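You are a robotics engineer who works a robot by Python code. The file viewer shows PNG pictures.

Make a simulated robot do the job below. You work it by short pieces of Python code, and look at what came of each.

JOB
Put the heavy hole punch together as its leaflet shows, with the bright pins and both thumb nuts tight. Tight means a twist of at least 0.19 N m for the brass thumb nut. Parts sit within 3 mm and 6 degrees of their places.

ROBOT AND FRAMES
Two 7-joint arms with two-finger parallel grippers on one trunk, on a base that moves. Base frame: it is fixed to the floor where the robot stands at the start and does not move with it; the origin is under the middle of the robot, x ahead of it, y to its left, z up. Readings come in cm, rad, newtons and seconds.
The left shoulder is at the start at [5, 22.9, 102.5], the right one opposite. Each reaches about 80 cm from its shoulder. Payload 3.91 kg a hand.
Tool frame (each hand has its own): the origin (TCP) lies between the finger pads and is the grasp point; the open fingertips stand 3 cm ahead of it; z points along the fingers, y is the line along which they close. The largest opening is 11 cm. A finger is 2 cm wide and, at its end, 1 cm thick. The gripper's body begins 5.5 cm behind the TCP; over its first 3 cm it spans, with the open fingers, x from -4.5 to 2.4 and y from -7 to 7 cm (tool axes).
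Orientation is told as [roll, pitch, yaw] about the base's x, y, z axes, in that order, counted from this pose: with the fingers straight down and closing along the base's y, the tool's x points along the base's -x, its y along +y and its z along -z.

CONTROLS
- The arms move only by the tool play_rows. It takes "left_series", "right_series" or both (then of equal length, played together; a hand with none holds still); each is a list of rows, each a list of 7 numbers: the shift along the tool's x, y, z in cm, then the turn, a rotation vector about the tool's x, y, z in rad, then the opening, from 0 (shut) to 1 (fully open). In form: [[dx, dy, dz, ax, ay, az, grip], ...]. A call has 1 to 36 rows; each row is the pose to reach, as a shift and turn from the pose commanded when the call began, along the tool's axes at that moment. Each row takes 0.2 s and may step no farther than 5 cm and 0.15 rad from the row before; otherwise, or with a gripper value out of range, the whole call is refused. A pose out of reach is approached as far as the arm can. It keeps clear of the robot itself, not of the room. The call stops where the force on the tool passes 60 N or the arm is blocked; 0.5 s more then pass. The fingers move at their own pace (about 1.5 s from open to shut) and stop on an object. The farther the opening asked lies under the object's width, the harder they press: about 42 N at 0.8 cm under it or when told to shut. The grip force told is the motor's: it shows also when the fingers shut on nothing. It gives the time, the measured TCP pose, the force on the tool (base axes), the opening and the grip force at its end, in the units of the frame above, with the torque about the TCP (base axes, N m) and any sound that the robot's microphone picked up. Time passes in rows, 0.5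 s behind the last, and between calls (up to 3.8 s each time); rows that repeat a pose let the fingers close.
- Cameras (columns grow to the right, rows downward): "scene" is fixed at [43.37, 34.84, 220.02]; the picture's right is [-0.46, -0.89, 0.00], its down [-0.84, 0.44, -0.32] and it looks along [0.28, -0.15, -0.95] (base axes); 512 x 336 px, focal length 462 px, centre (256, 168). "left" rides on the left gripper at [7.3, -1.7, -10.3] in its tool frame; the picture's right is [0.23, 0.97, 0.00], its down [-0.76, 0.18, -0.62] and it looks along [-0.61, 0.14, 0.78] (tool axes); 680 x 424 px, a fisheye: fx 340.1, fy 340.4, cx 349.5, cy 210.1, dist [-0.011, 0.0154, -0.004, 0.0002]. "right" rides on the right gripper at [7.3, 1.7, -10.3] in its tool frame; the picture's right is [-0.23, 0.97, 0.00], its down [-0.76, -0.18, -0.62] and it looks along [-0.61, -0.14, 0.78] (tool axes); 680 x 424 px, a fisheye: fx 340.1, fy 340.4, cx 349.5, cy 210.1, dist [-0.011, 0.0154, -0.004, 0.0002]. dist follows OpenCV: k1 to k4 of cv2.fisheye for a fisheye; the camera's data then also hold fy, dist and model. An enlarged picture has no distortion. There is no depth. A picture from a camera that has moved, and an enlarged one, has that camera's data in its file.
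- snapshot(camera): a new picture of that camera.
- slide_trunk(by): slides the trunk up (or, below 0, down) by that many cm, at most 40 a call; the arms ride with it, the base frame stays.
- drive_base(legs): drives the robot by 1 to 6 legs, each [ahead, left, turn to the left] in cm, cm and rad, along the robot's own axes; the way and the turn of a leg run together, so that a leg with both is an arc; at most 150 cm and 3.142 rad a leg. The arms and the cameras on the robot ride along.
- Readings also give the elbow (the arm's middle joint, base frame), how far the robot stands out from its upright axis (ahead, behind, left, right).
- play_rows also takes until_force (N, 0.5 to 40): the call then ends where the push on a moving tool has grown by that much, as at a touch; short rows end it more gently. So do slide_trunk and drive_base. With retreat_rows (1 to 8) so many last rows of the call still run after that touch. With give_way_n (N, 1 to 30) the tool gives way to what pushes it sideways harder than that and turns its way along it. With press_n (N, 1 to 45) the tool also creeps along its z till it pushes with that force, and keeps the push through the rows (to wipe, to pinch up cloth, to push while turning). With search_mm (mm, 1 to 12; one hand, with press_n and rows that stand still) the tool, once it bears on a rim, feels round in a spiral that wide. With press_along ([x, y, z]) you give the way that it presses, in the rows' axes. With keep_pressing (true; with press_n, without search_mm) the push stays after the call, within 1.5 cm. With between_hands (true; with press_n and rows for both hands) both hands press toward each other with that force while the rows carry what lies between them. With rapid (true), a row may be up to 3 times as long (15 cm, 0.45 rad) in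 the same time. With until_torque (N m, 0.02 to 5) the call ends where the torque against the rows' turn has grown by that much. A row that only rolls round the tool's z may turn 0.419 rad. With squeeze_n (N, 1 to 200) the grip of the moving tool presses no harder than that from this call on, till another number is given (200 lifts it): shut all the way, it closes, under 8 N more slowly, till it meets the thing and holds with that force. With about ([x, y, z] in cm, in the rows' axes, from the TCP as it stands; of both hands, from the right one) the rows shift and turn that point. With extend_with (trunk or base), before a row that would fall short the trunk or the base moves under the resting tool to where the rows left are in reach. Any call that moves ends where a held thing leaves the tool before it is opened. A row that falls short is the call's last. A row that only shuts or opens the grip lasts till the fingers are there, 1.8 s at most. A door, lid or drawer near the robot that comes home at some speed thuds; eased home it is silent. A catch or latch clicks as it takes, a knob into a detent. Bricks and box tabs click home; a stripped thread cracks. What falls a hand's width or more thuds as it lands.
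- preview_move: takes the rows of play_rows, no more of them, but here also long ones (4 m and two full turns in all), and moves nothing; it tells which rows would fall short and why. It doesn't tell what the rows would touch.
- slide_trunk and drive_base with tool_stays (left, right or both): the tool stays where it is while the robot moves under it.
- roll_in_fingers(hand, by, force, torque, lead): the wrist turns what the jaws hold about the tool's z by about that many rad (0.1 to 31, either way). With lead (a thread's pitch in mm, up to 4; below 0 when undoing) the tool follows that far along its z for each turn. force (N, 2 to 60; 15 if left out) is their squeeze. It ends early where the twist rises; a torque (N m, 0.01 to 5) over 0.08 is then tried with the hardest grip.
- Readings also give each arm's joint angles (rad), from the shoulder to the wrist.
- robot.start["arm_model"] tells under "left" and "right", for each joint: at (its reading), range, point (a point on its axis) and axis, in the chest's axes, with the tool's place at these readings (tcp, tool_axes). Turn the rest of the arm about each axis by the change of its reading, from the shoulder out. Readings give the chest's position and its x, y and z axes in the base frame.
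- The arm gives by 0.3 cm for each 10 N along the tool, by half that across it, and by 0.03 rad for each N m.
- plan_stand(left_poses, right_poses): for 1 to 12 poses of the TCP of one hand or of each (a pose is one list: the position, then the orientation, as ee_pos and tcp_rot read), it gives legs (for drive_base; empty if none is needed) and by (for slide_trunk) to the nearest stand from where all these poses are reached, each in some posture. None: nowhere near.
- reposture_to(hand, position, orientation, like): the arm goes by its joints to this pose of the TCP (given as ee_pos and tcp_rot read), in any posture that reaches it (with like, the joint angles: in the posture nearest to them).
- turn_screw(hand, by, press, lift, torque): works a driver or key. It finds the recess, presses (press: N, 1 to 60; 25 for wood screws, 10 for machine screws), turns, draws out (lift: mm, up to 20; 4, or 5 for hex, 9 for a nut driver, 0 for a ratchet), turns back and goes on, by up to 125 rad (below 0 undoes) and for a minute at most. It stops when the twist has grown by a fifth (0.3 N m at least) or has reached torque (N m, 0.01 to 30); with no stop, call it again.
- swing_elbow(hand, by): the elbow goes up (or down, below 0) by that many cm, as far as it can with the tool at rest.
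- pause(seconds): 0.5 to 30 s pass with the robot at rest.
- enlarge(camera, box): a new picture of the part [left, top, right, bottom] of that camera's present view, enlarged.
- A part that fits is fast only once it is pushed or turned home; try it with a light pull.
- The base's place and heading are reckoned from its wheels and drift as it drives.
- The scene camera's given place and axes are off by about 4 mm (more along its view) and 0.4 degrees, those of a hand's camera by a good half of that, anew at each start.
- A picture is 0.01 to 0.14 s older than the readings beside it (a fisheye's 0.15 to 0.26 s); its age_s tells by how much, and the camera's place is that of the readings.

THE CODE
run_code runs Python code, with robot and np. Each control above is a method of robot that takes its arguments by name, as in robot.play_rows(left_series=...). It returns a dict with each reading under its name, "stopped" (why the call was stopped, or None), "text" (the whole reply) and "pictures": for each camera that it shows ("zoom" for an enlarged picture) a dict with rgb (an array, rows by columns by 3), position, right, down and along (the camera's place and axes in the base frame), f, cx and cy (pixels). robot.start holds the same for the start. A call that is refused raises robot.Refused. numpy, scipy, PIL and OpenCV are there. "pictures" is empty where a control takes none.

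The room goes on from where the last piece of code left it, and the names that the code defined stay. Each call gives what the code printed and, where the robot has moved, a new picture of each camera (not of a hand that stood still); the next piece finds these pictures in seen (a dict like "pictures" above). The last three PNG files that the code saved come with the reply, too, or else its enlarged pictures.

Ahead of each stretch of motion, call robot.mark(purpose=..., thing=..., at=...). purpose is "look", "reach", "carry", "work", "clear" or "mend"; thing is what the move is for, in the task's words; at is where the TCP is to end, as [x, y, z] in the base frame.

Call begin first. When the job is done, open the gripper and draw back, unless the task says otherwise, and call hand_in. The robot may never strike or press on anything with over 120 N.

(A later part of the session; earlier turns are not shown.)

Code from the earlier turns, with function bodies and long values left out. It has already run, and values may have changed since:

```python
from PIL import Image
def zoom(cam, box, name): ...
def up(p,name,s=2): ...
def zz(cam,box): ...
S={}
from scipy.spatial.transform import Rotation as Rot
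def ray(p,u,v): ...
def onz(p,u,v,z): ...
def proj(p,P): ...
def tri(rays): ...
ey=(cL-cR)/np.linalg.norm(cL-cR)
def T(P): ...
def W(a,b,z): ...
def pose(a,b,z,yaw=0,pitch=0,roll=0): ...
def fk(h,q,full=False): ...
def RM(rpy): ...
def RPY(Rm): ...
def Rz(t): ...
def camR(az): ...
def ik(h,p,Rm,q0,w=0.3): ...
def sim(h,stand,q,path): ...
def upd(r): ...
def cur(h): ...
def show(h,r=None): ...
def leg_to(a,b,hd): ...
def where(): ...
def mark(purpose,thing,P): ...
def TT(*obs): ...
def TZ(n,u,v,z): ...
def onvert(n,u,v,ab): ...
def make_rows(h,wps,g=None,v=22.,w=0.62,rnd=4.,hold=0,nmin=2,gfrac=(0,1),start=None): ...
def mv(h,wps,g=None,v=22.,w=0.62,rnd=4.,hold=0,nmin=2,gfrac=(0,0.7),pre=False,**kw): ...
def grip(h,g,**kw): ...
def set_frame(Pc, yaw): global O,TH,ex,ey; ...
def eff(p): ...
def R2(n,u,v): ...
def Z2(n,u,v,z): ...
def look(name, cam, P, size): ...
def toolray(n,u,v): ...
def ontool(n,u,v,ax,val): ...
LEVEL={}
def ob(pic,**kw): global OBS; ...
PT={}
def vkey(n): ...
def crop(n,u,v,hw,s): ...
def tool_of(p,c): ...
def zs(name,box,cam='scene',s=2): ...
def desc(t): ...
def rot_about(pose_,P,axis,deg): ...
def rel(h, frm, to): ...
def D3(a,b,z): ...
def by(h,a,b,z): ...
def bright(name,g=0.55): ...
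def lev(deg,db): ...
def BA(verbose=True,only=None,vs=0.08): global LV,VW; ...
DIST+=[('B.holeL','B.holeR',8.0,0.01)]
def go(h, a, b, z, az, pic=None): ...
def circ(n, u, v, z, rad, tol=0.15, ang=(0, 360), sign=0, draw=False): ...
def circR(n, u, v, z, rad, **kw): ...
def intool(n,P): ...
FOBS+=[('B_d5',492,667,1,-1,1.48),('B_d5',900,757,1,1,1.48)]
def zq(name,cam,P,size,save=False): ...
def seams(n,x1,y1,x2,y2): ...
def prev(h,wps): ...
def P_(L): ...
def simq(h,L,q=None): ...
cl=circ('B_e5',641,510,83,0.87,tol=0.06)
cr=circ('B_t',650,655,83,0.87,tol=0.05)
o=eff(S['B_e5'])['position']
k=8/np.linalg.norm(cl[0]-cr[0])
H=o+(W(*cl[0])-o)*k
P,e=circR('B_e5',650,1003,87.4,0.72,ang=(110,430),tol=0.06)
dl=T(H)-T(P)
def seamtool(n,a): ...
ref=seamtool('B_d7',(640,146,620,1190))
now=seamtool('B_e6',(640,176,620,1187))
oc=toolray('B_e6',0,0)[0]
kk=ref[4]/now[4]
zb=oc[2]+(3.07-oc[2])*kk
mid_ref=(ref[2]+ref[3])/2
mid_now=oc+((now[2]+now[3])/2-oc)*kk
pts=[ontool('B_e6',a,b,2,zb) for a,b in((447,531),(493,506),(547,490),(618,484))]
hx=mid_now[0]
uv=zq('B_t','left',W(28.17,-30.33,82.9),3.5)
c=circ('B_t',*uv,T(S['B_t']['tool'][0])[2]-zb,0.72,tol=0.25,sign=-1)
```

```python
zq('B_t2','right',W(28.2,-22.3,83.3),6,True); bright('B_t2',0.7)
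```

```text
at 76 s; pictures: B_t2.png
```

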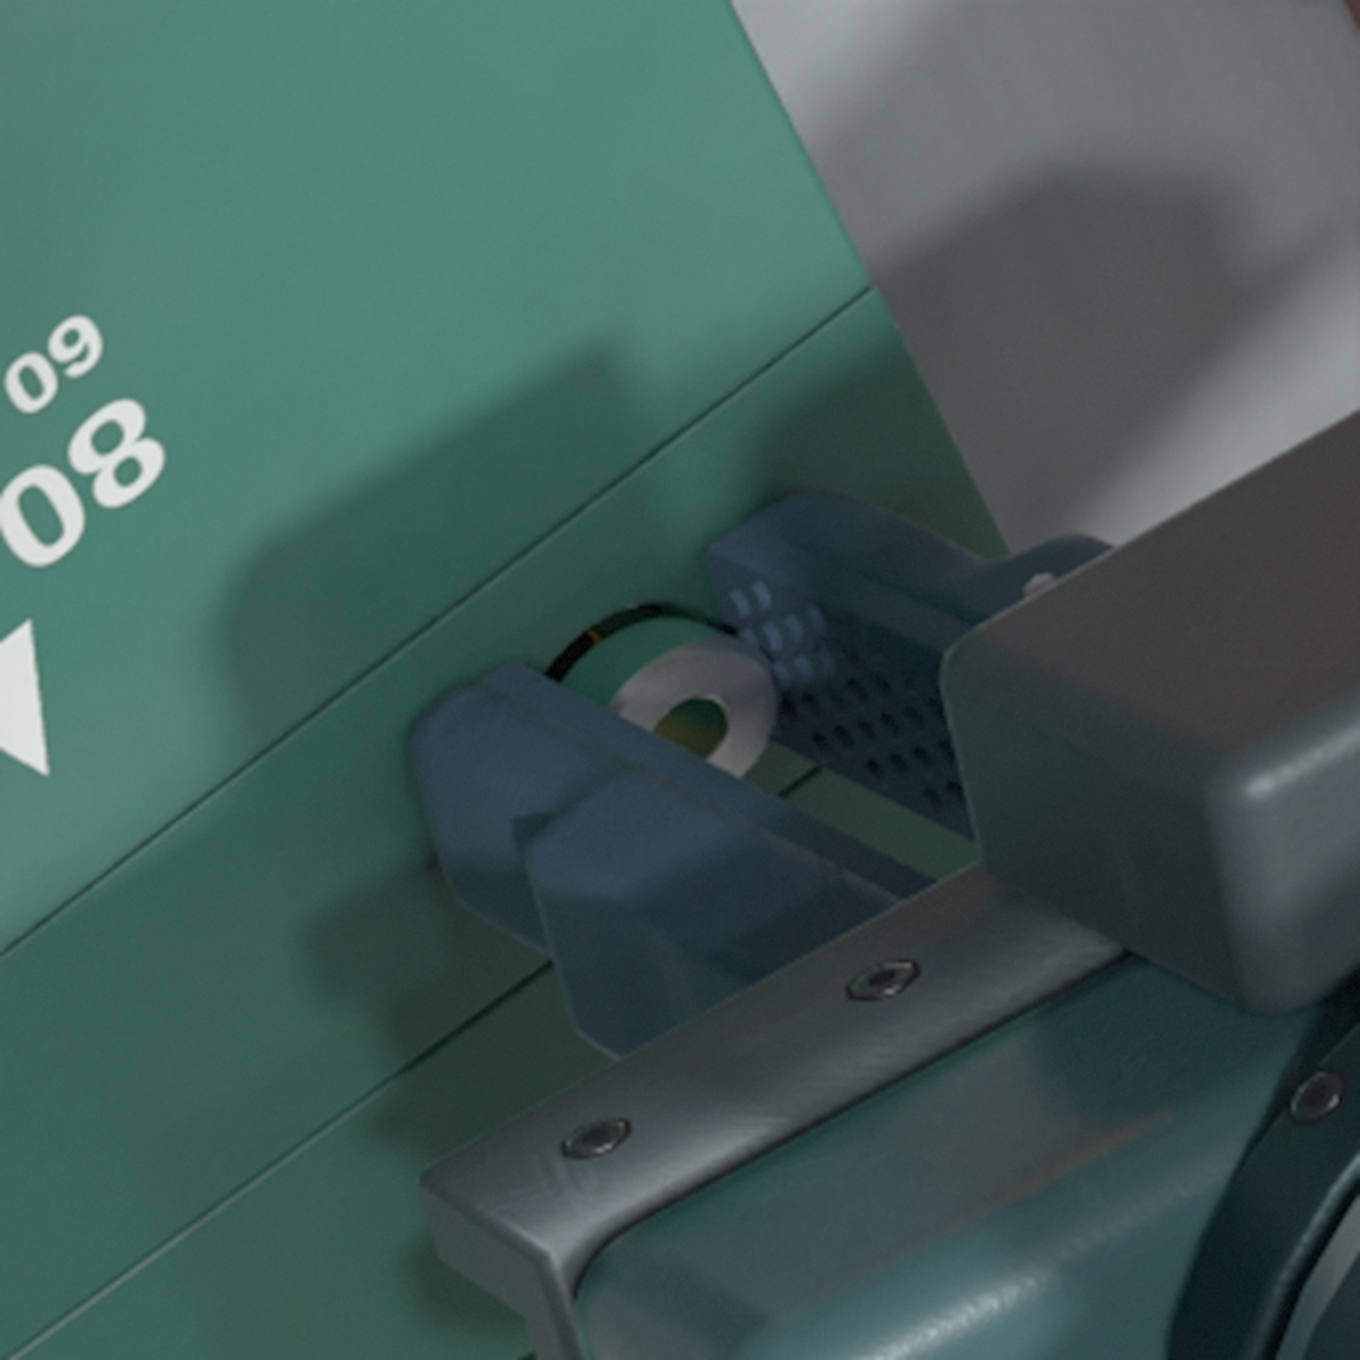

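```python
r=mv('left',[by('left',-0.08,-0.02,0.02),by('left',-0.08,-0.02,-0.1)],v=0.8,rnd=0.03,until_force=3)
zs('B_e7',[305,100,405,200],'left',1)
zq('B_t2','right',W(28.2,-22.3,83.3),6); Image.fromarray(np.hstack([S['B_e7']['rgb'],S['B_t2']['rgb']])).point(lambda v:255*(v/255)**0.7).save('B_e7.png')
```

```text
left T [ 28.03 -22.22  85.95] az -10.1 lean [0.12 0.04] w 1.48 gf 11.7 F [-1.2  0.6  1.2] Tq [-0.    0.02 -0.01] q [ 1.09  0.59 -1.13  1.4  -1.99  1.65  1.11] elb [ 18.   6. 103.] stop: None
   > left joints allow a turn about the tool's z of: [4.189, -2.094]
   > stops so far: 1
at 77 s; pictures: scene, B_e7.png
```

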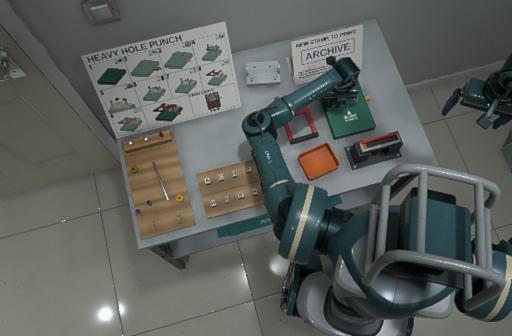

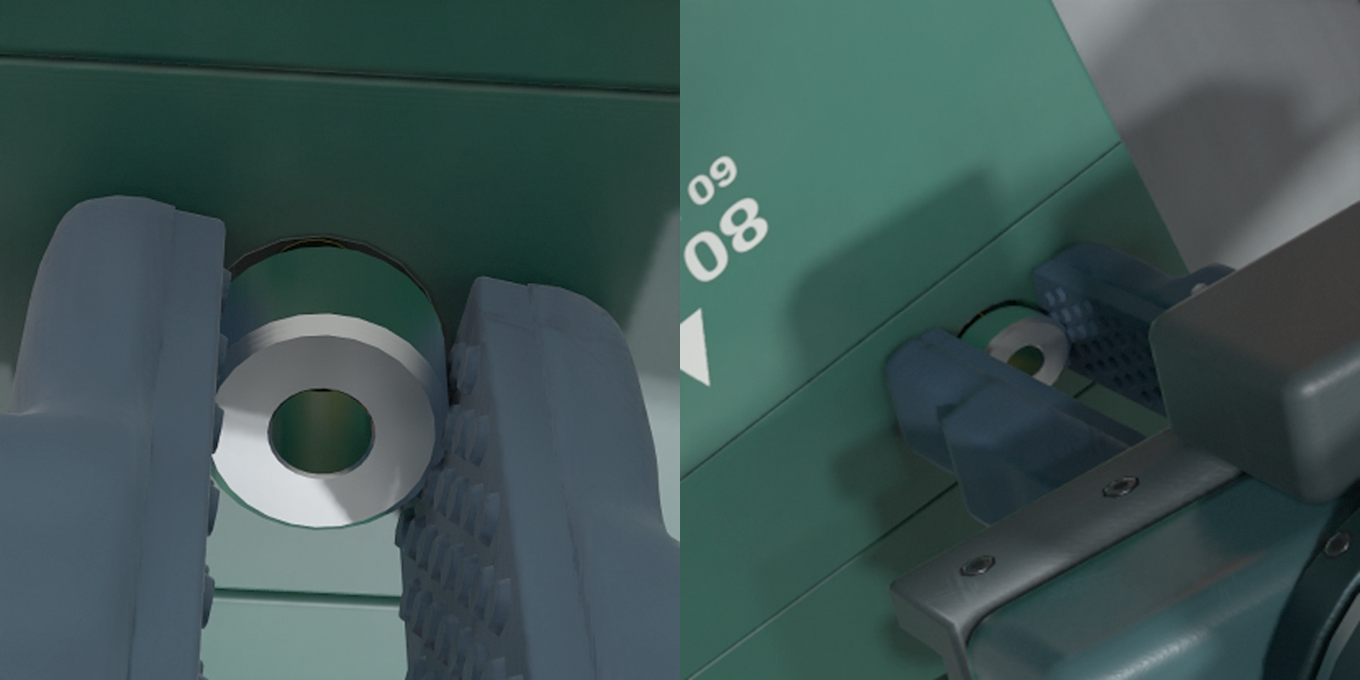

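```python
mark('clear','die',W(28,-22.3,92))
r=mv('left',[by('left',0,0,0.07)],g=3.0,nmin=3,gfrac=(0,0.3))
def duo(a,b,name='a.png',g=0.7): Image.fromarray(np.hstack([S[a]['rgb'],S[b]['rgb']])).point(lambda v:255*(v/255)**g).save(name)
def zn(name,box,cam='left'):
    q=zz(cam,box); q['tool']=tool_of(q,cam); q['cam']=cam; S[name]=q
zn('B_e8',[305,100,405,200]); zq('B_t2','right',W(28.2,-22.3,83.3),6); duo('B_e8','B_t2')
BA(only=['B.hole','B.stud','B.h'])
```

```text
left T [ 28.02 -22.17  85.96] az -10.1 lean [0.12 0.04] w 2.95 gf 0.1 F [-0.3  0.8 -0.6] Tq [-0.03 -0.01  0.01] q [ 1.09  0.59 -1.13  1.41 -1.99  1.65  1.11] elb [ 18.   6. 103.] stop: None
   > left joints allow a turn about the tool's z of: [4.189, -2.094]
   > stops so far: 1
cal L [-0.316  0.003  0.471] [ 0.088 -0.177  0.015] R [ 0.277 -0.093  0.042] [-0.086 -0.363 -0.065] fing [-0.001  0.018 -0.013] rms 0.43 fing res 2.0 view max 0.211 0.0006
levels {'baseTop': 82.95, 'table': 80.1, 'headLow': 81.18, 'headHigh': 82.57, 'lev': 81.43, 'stud': 85.44}
bad []
B.holeR [ 28.23 -30.33  82.95]; B.holeL [ 28.26 -22.33  82.95]; B.studR [ 33.85 -28.96  85.44]; B.studL [ 33.87 -23.76  85.45]; B.hpR [42.97 -6.85 82.57]; B.hFR [41.29 -8.13 82.57];
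at 78 s; pictures: scene, left, a.png
```

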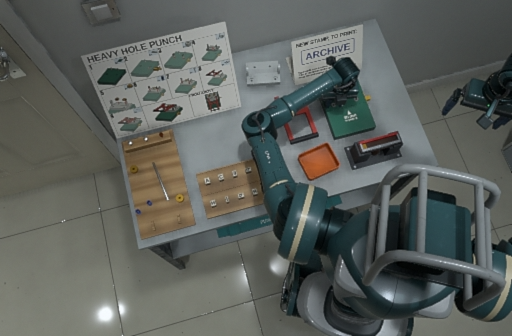

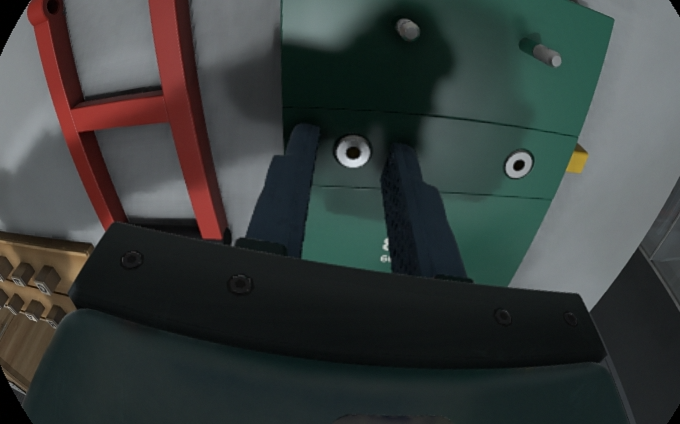

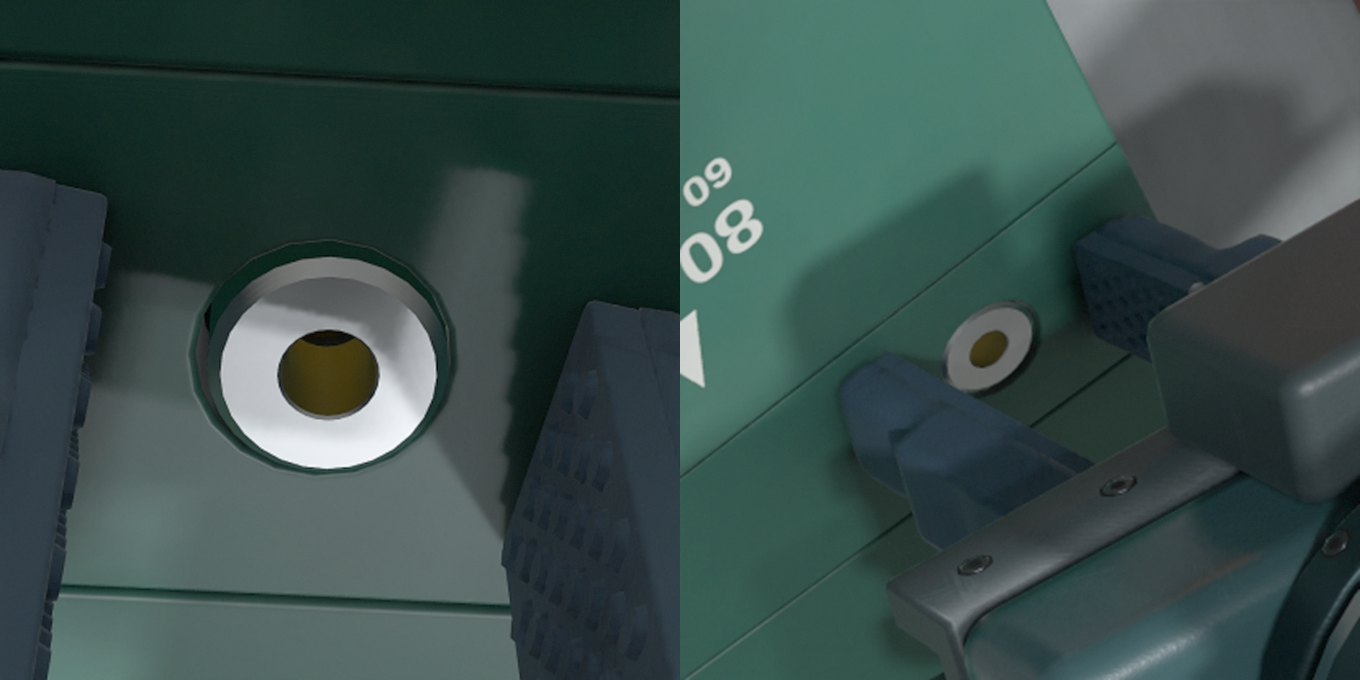

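```python
def rigid(src,dst):
    com=[k[2:] for k in PT if k.startswith(src+'.') and dst+'.'+k[2:] in PT]
    A=np.array([PT[src+'.'+k][:2] for k in com]); B=np.array([PT[dst+'.'+k][:2] for k in com]); ma,mb=A.mean(0),B.mean(0)
    a=(A-ma)@[1,1j]; b=(B-mb)@[1,1j]; th=np.angle((b*a.conj()).sum()); print(len(com),np.abs(a*np.exp(1j*th)-b).max())
    return lambda P: Rz(th)@(P-np.r_[ma,0])+np.r_[mb,0]
AB=rigid('A','B'); HD={k:T(AB(PT['A.'+k])) for k in('hhR','hhL','hpR','hpL','hFR','hFL','hBL','earLin','hFLb')}
hc=(HD['hpR']+HD['hpL'])/2; vv=(HD['hpL']-HD['hpR'])[:2]; vv/=np.linalg.norm(vv); uu=np.array([vv[1],-vv[0]]); yawH=np.degrees(np.arctan2(uu[1],uu[0])); print(hc,yawH)
for k,P in HD.items(): print(k,round((P-hc)[:2]@uu,2),round((P-hc)[:2]@vv,2),round(P[2]-LV['table'],2))
def leanR(az,deg): # wrist leans away from the camera's side
    return camR(az)@Rot.from_rotvec([0,np.radians(deg),0]).as_matrix()
Rh=leanR(yawH-90,8); print(desc((W(0,0,0),Rh)))
def tcp_for(tip,Rm): return W(*tip)-3*Rm[:,2]
g=hc[:2]+0.3*uu
wps=[(W(28,-21.5,92),None),(W(34,-7,95),leanR(yawH-80,6)),(tcp_for([g[0],g[1],87.5],Rh),Rh)]
if prev('left',wps+[(tcp_for([g[0],g[1],81.3],Rh),Rh)]):
    mark('reach','head block',tcp_for([g[0],g[1],81.4],Rh))
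    r=mv('left',wps,g=6.6,rnd=3)
    zs('B_h1',[190,0,450,260],'left')
    zq('B_t2','right',W(45,-10,94),18,True)
```

```text
18 0.16332912286356013
[43.722 -2.935 82.569] -11.603195942714187
hhR 5.64 -2.58 1.07
hhL 5.61 2.61 1.08
hpR -0.0 -4.0 2.47
hpL 0.0 4.0 2.46
hFR -1.38 -5.56 2.46
hFL -1.39 5.57 2.46
hBL 7.58 5.6 1.07
earLin 2.33 4.89 5.86
hFLb -1.51 5.44 0.72
[0. 0. 0.] az -101.60 lean [-1.6  -7.84]
every row is in reach
left T [44.07 -2.65 90.46] az -101.1 lean [-1.65 -7.82] w 6.71 gf 0.0 F [ 0.2 -0.3 -0.3] Tq [-0.   -0.04 -0.03] q [ 1.21  0.89 -1.07  0.93 -1.75  1.56 -1.21] elb [ 18.  14. 109.] stop: None
   > left joints allow a turn about the tool's z of: [1.745, -4.189]
   > stops so far: 1
at 82 s; pictures: scene, left, B_h1.png, B_t2.png
```

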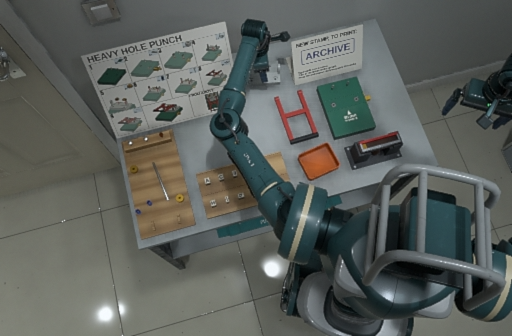

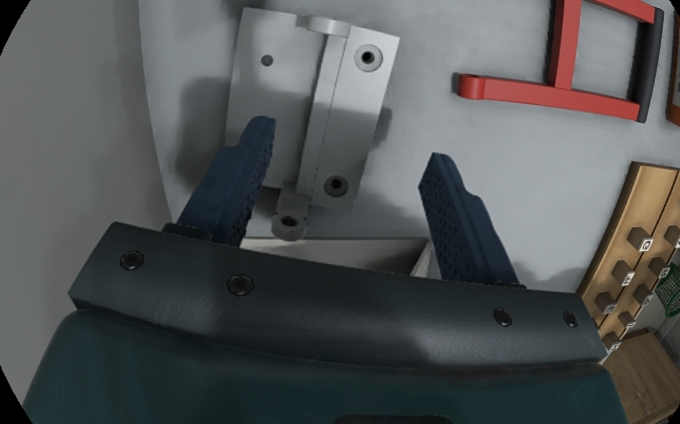

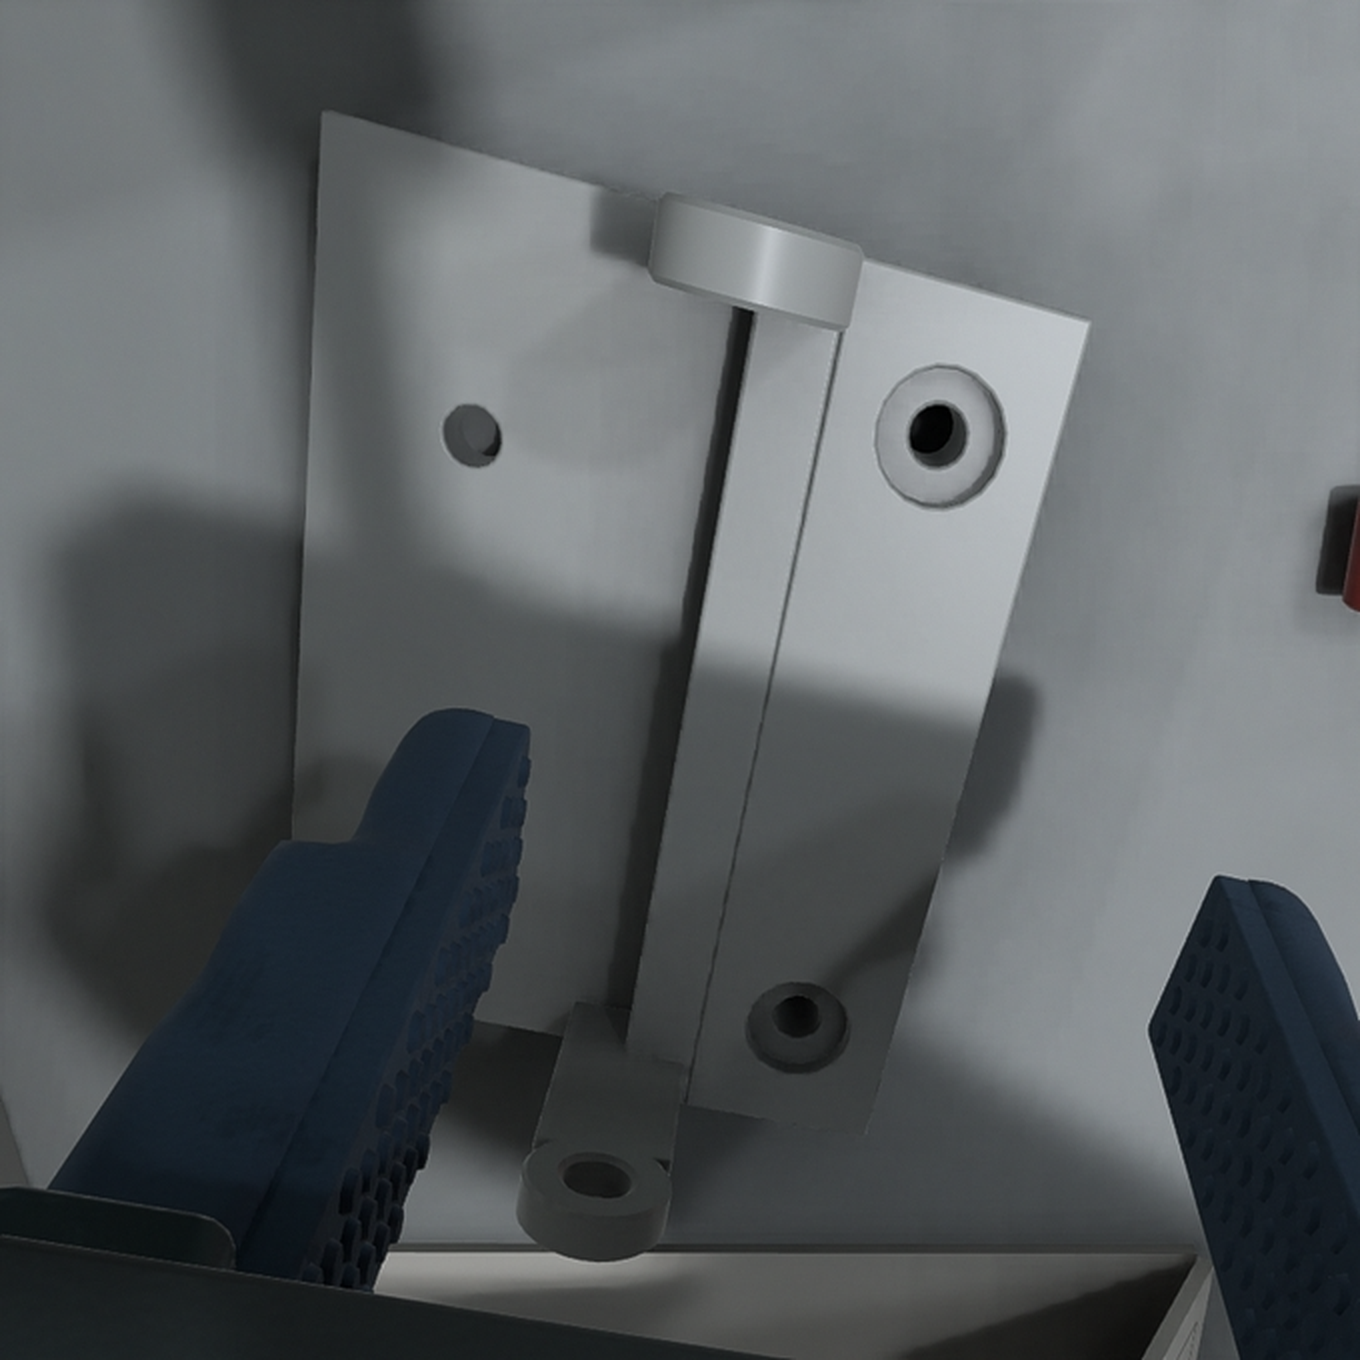

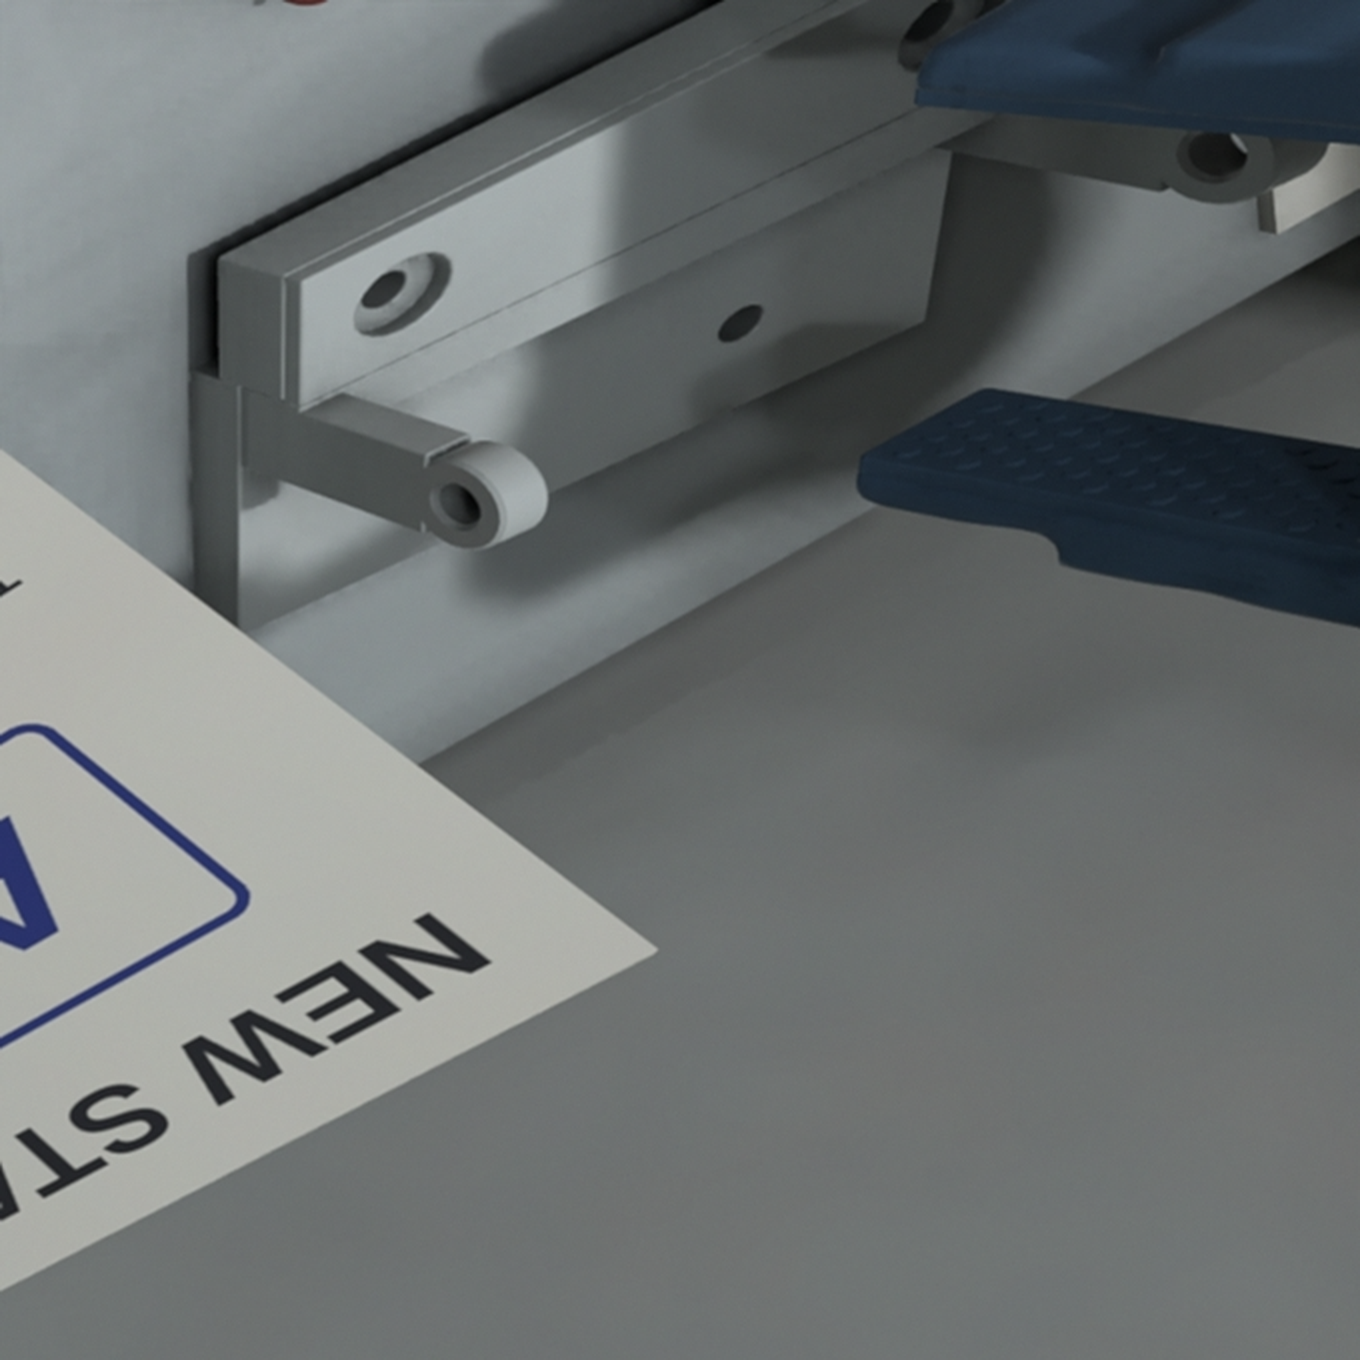

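```python
S['B_hr']=S['B_t2']
c1=circ('B_h1',941,437,82.57,0.76,tol=0.08); c2=circ('B_h1',798,1027,82.57,0.76,tol=0.08); c3=circ('B_h1',472,435,81.18,0.37,tol=0.12); print(c1,c2,c3,np.linalg.norm(c1[0]-c2[0]))
ob('B_h1',hpR=c1[3],hpL=c2[3],hhR=c3[3],hFR=(1091,321),hFL=(865,1135),hBR=(322,110),earLin=(596,1178))
ob('B_hr',hpR=(403,294),hFR=(300,279),earLin=(1211,156),earRout=(456,503),hhL=(741,323))
LEVEL['headHigh']+=['B.hpL','B.hFL']; LEVEL['headLow']+=['B.hhR','B.hhL','B.hBR']; DIST+=[('B.hpL','B.hpR',8.0,0.015)]
FOBS+=[('B_h1',531,727,1,-1,6.71),('B_h1',1217,876,1,1,6.71),('B_h1',1148,1026,-1,1,6.71)]
BA(only=['B.h','B.ear'])
hc=(c1[0]+c2[0])/2; vv=(c2[0]-c1[0])[:2]; vv/=np.linalg.norm(vv); uu=np.array([vv[1],-vv[0]]); yawH=np.degrees(np.arctan2(uu[1],uu[0])); print(hc,yawH)
ub=np.mean([(TZ('B_h1',a,b,82.57)-hc)[:2]@uu for a,b in((755,315),(627,1050))]); print('back of the raised part',ub)
g=hc[:2]+(ub-1.39)/2*uu; Rh=leanR(yawH-90,8)
def goR(h,P,Rm,pic):
    t=S[pic]['tool']; p,Rc=cur(h); return (p+P-t[0],Rm@t[1].T@Rc)
r=mv('left',[goR('left',tcp_for([g[0],g[1],83.5],Rh),Rh,'B_h1'),goR('left',tcp_for([g[0],g[1],81.45],Rh),Rh,'B_h1')],g=5.2,v=6,rnd=1,gfrac=(0.3,1),until_force=4)
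zs('B_h2',[150,0,480,290],'left')
```

```text
(array([43.038, -6.786, 82.57 ]), 0.7814, 0.003, (940.1, 438.5)) (array([44.609,  1.093, 82.57 ]), 0.7563, 0.008, (797.9, 1029.0)) (array([48.824, -6.506, 81.18 ]), 0.3625, 0.0061, (472.6, 436.0)) 8.03418670157644
cal L [-0.306  0.002  0.459] [ 0.097 -0.189  0.016] R [ 0.281 -0.092  0.048] [-0.087 -0.388 -0.052] fing [-0.003  0.017 -0.012] rms 0.42 fing res 1.9 view max 0.206 0.0006
levels {'baseTop': 82.96, 'table': 80.11, 'headLow': 81.19, 'headHigh': 82.58, 'lev': 81.44, 'stud': 85.46}
bad []
B.holeR [ 28.24 -30.31  82.96]; B.holeL [ 28.28 -22.32  82.96]; B.hpR [43.01 -6.8  82.58]; B.hFR [41.34 -8.08 82.57]; B.hpL [44.57  1.05 82.58]; B.hhR [48.78 -6.53 81.19]; B.hFL [43.52  2.86 82.58]; B.hBR [50.14 -9.84 81.19]; B.earLin [47.12  1.48 85.98]; B.hhL [49.89 -1.38 81.19]; 
[43.823 -2.847 82.57 ] -11.272340213623249
back of the raised part 2.386390046472177
left T [44.32 -2.63 84.31] az -101.4 lean [-1.65 -7.88] w 5.18 gf 0.1 F [ 0.5 -1.3 -0.2] Tq [ 0.01 -0.03  0.02] q [ 1.13  0.83 -1.08  0.81 -1.75  1.44 -1.29] elb [ 18.  13. 107.] stop: None
   > left joints allow a turn about the tool's z of: [1.745, -4.363]
   > stops so far: 1
at 85 s; pictures: scene, left, B_h2.png
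```

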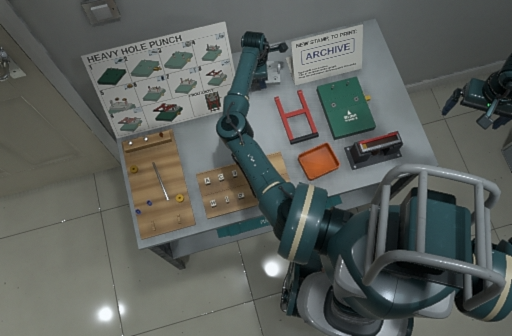

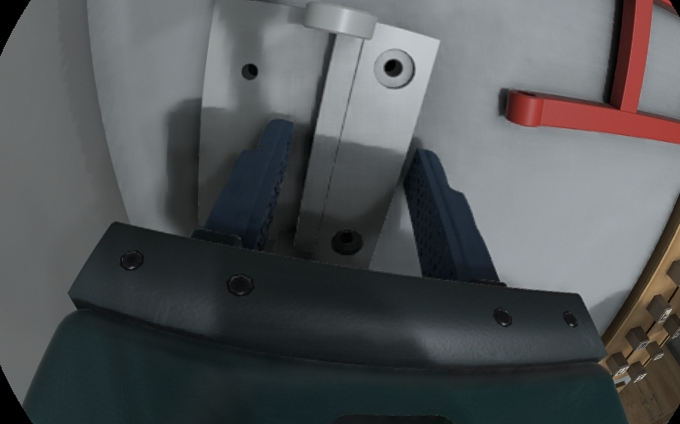

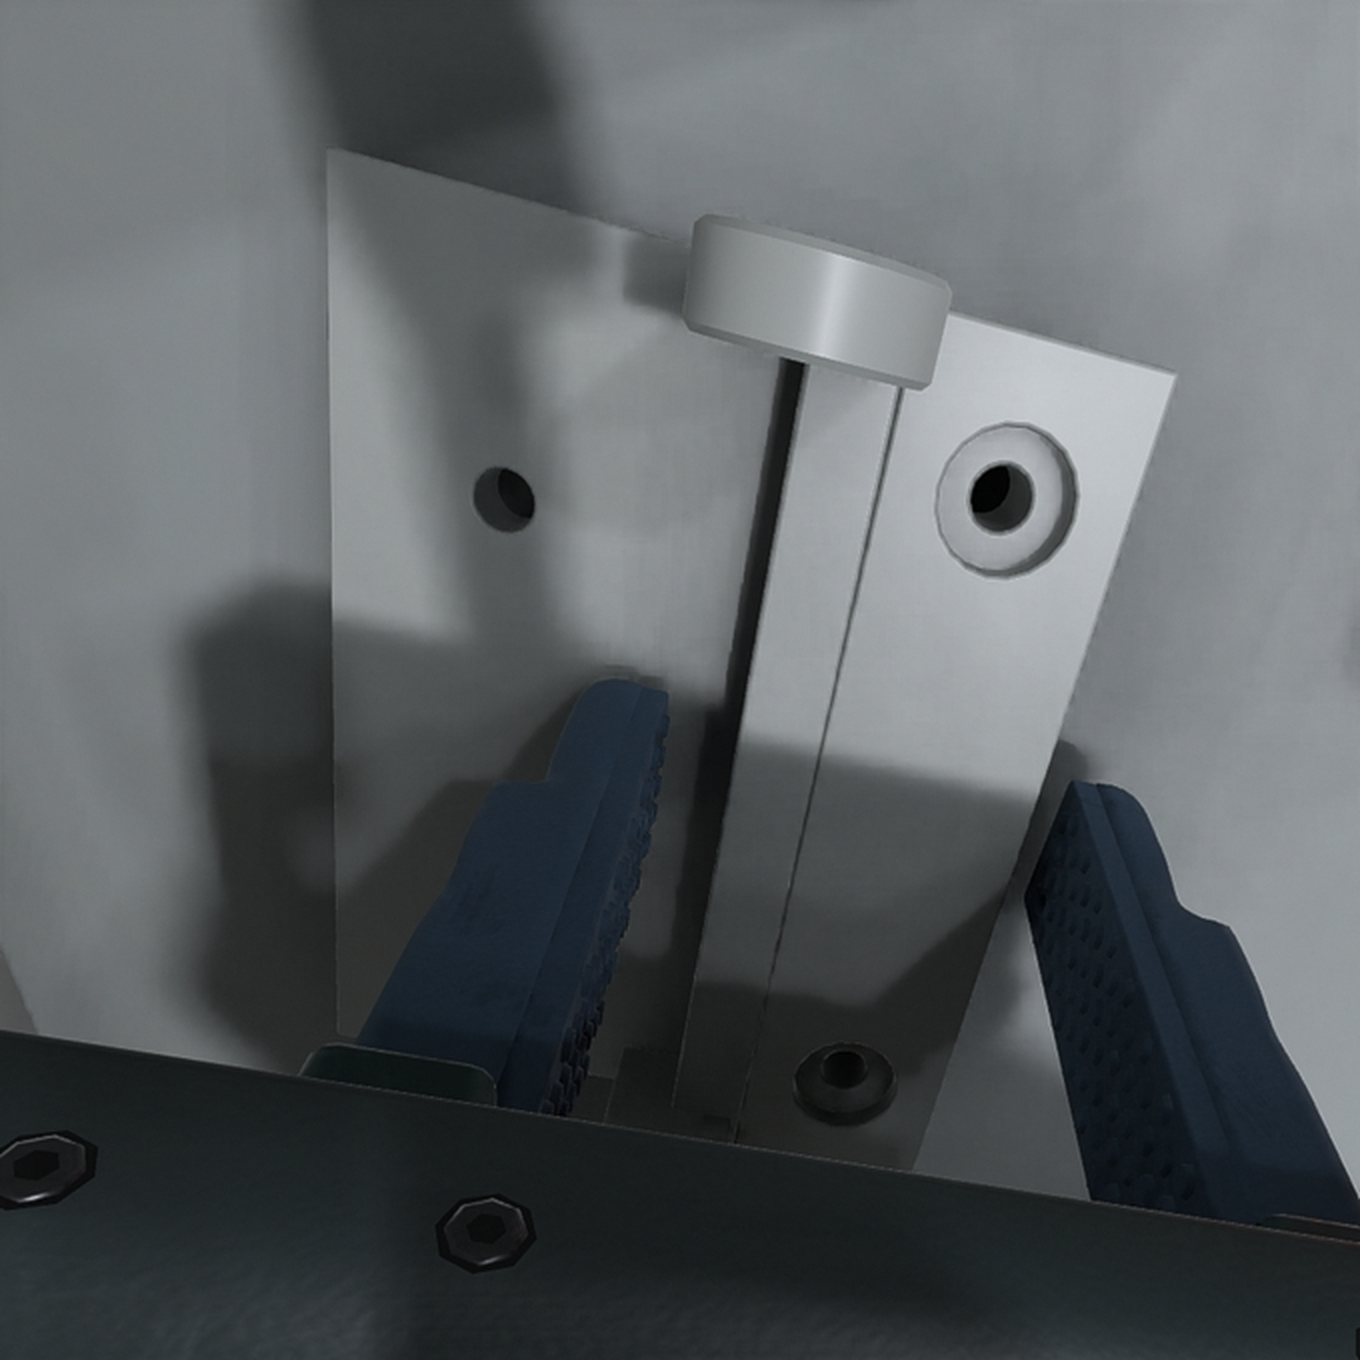

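```python
r=grip('left',0,squeeze_n=200)
zn('B_h3',[150,0,480,290])
mark('carry','head block',W(28.7,-26,87.3))
r=mv('left',[by('left',0,0,1.2)],v=4)
zn('B_h4',[150,0,480,290]); duo('B_h3','B_h4',g=1)
zq('B_t2','right',W(45,-6,84),14,True)
```

```text
left T [44.3  -2.58 84.33] az -101.5 lean [-1.44 -7.92] w 3.78 gf 41.9 F [-1.2  0.2  0.8] Tq [0.05 0.02 0.02] q [ 1.13  0.83 -1.08  0.83 -1.75  1.44 -1.28] elb [ 18.  13. 106.] stop: None
   > left joints allow a turn about the tool's z of: [1.745, -4.363]
   > stops so far: 1
left T [44.39 -2.33 85.49] az -101.5 lean [-1.69 -7.7 ] w 3.78 gf 42.0 F [-0.4 -0.1 -4.9] Tq [0.04 0.09 0.  ] q [ 1.14  0.85 -1.08  0.85 -1.75  1.46 -1.27] elb [ 18.  13. 107.] stop: None
   > left joints allow a turn about the tool's z of: [1.745, -4.189]
   > stops so far: 1
at 87 s; pictures: scene, left, a.png, B_t2.png
```

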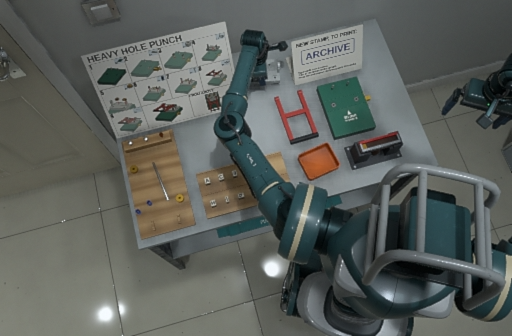

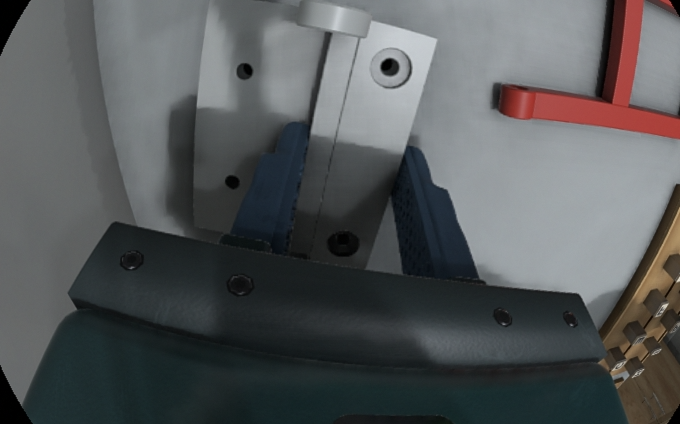

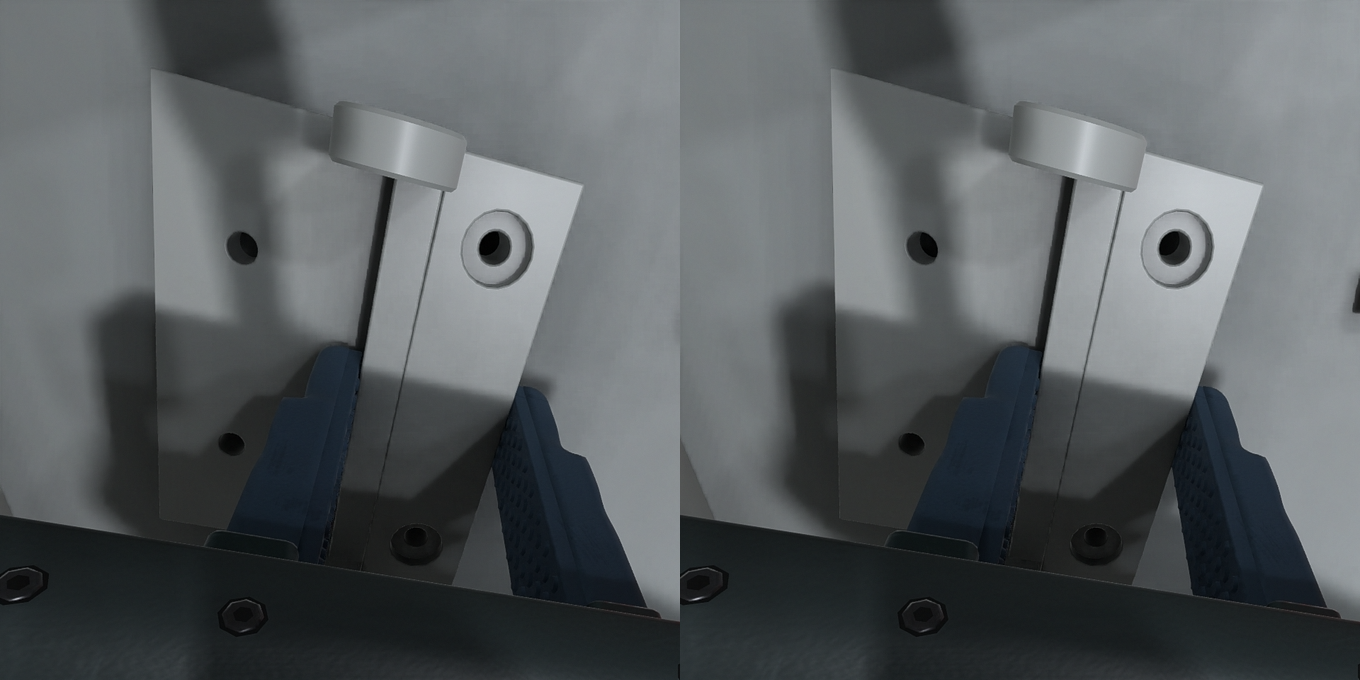

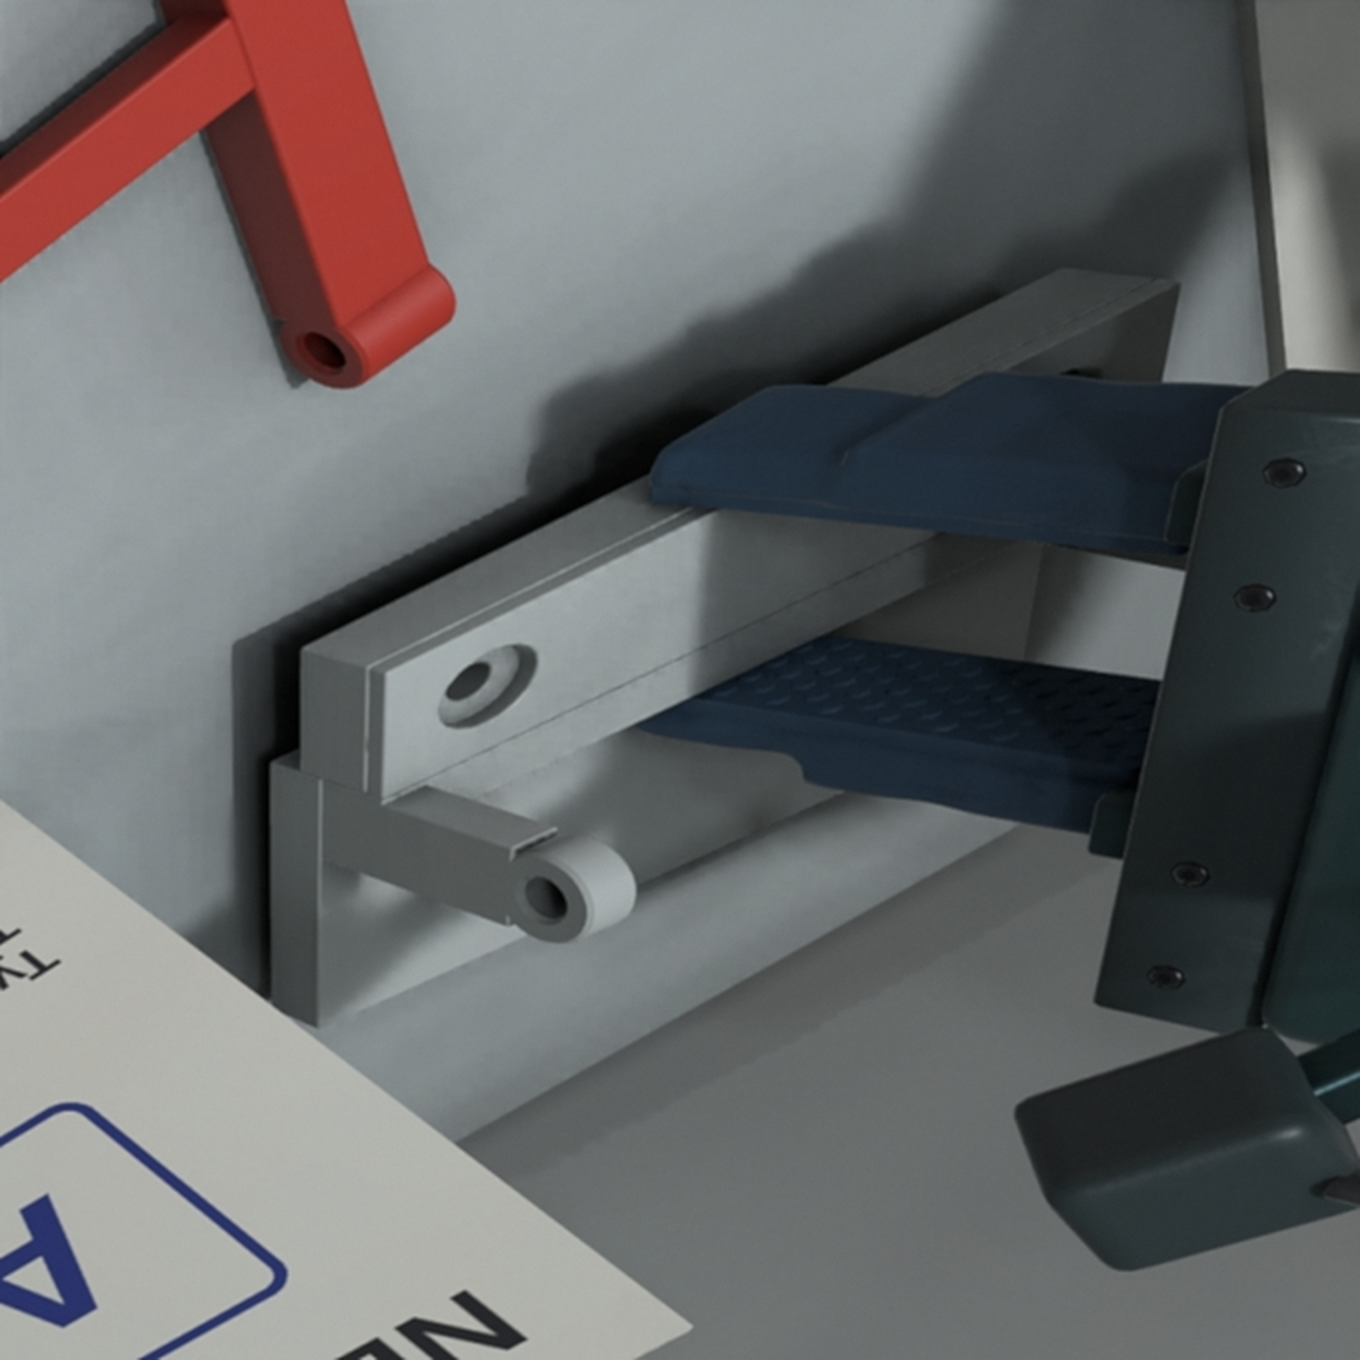

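```python
def headT(n):
    zt=T(S[n]['tool'][0])[2]-3.2
    a=circ(n,484,496,zt,0.36,tol=0.12); b=circ(n,462,888,zt,0.36,tol=0.15); o=eff(S[n])['position']; k=5.2/np.linalg.norm(a[0]-b[0])
    return [o+(W(*c[0])-o)*k for c in(a,b)]
hR,hL=headT('B_h3'); hRT,hLT=intool('B_h3',hR),intool('B_h3',hL); print(T(hR),T(hL),hRT,hLT)
yh=np.degrees(np.arctan2(-(T(hL)-T(hR))[0],(T(hL)-T(hR))[1])); print(yh,desc(S['B_h3']['tool']))
Rp=Rz(np.radians(-0.2-yh))@S['B_h3']['tool'][1]
sm=(PT['B.studR']+PT['B.studL'])/2
Pp=sm+np.array([0,0,1.08+0.8])-Rp@((hRT+hLT)/2); print(desc((Pp,Rp)))
p=T(cur('left')[0])
wps=[(W(p[0]-1,p[1],90),None),(W(28.5,-8,93),Rp),(Pp+D3(0,1,2.5),Rp),(Pp,Rp)]
if prev('left',wps):
    r=mv('left',wps,v=15,rnd=3)
    zs('B_h5',[150,0,480,290],'left')
    zs('B_h5z',[215,42,275,102],'left')
    zq('B_t2','right',W(31,-27,85),14,True)
```

```text
[48.771 -6.56  81.359] [49.827 -1.468 81.359] [ 2.616 -5.101  3.524] [-2.534 -5.111  2.801]
-11.716669499928669 [44.39 -2.52 84.47] az -101.62 lean [-1.45 -7.85]
[ 28.76 -25.86  90.45] az -90.10 lean [ 0.14 -7.99]
every row is in reach
left T [ 28.54 -26.06  90.47] az -90.4 lean [ 0.46 -8.06] w 3.78 gf 41.9 F [-0.6 -0.8 -4.6] Tq [ 0.02  0.09 -0.02] q [ 1.19  0.58 -1.15  1.4  -1.89  1.57 -0.28] elb [ 19.   5. 106.] stop: None
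   > left joints allow a turn about the tool's z of: [2.618, -3.665]
   > stops so far: 1
at 91 s; pictures: scene, left, B_h5.png, B_h5z.png, B_t2.png
```

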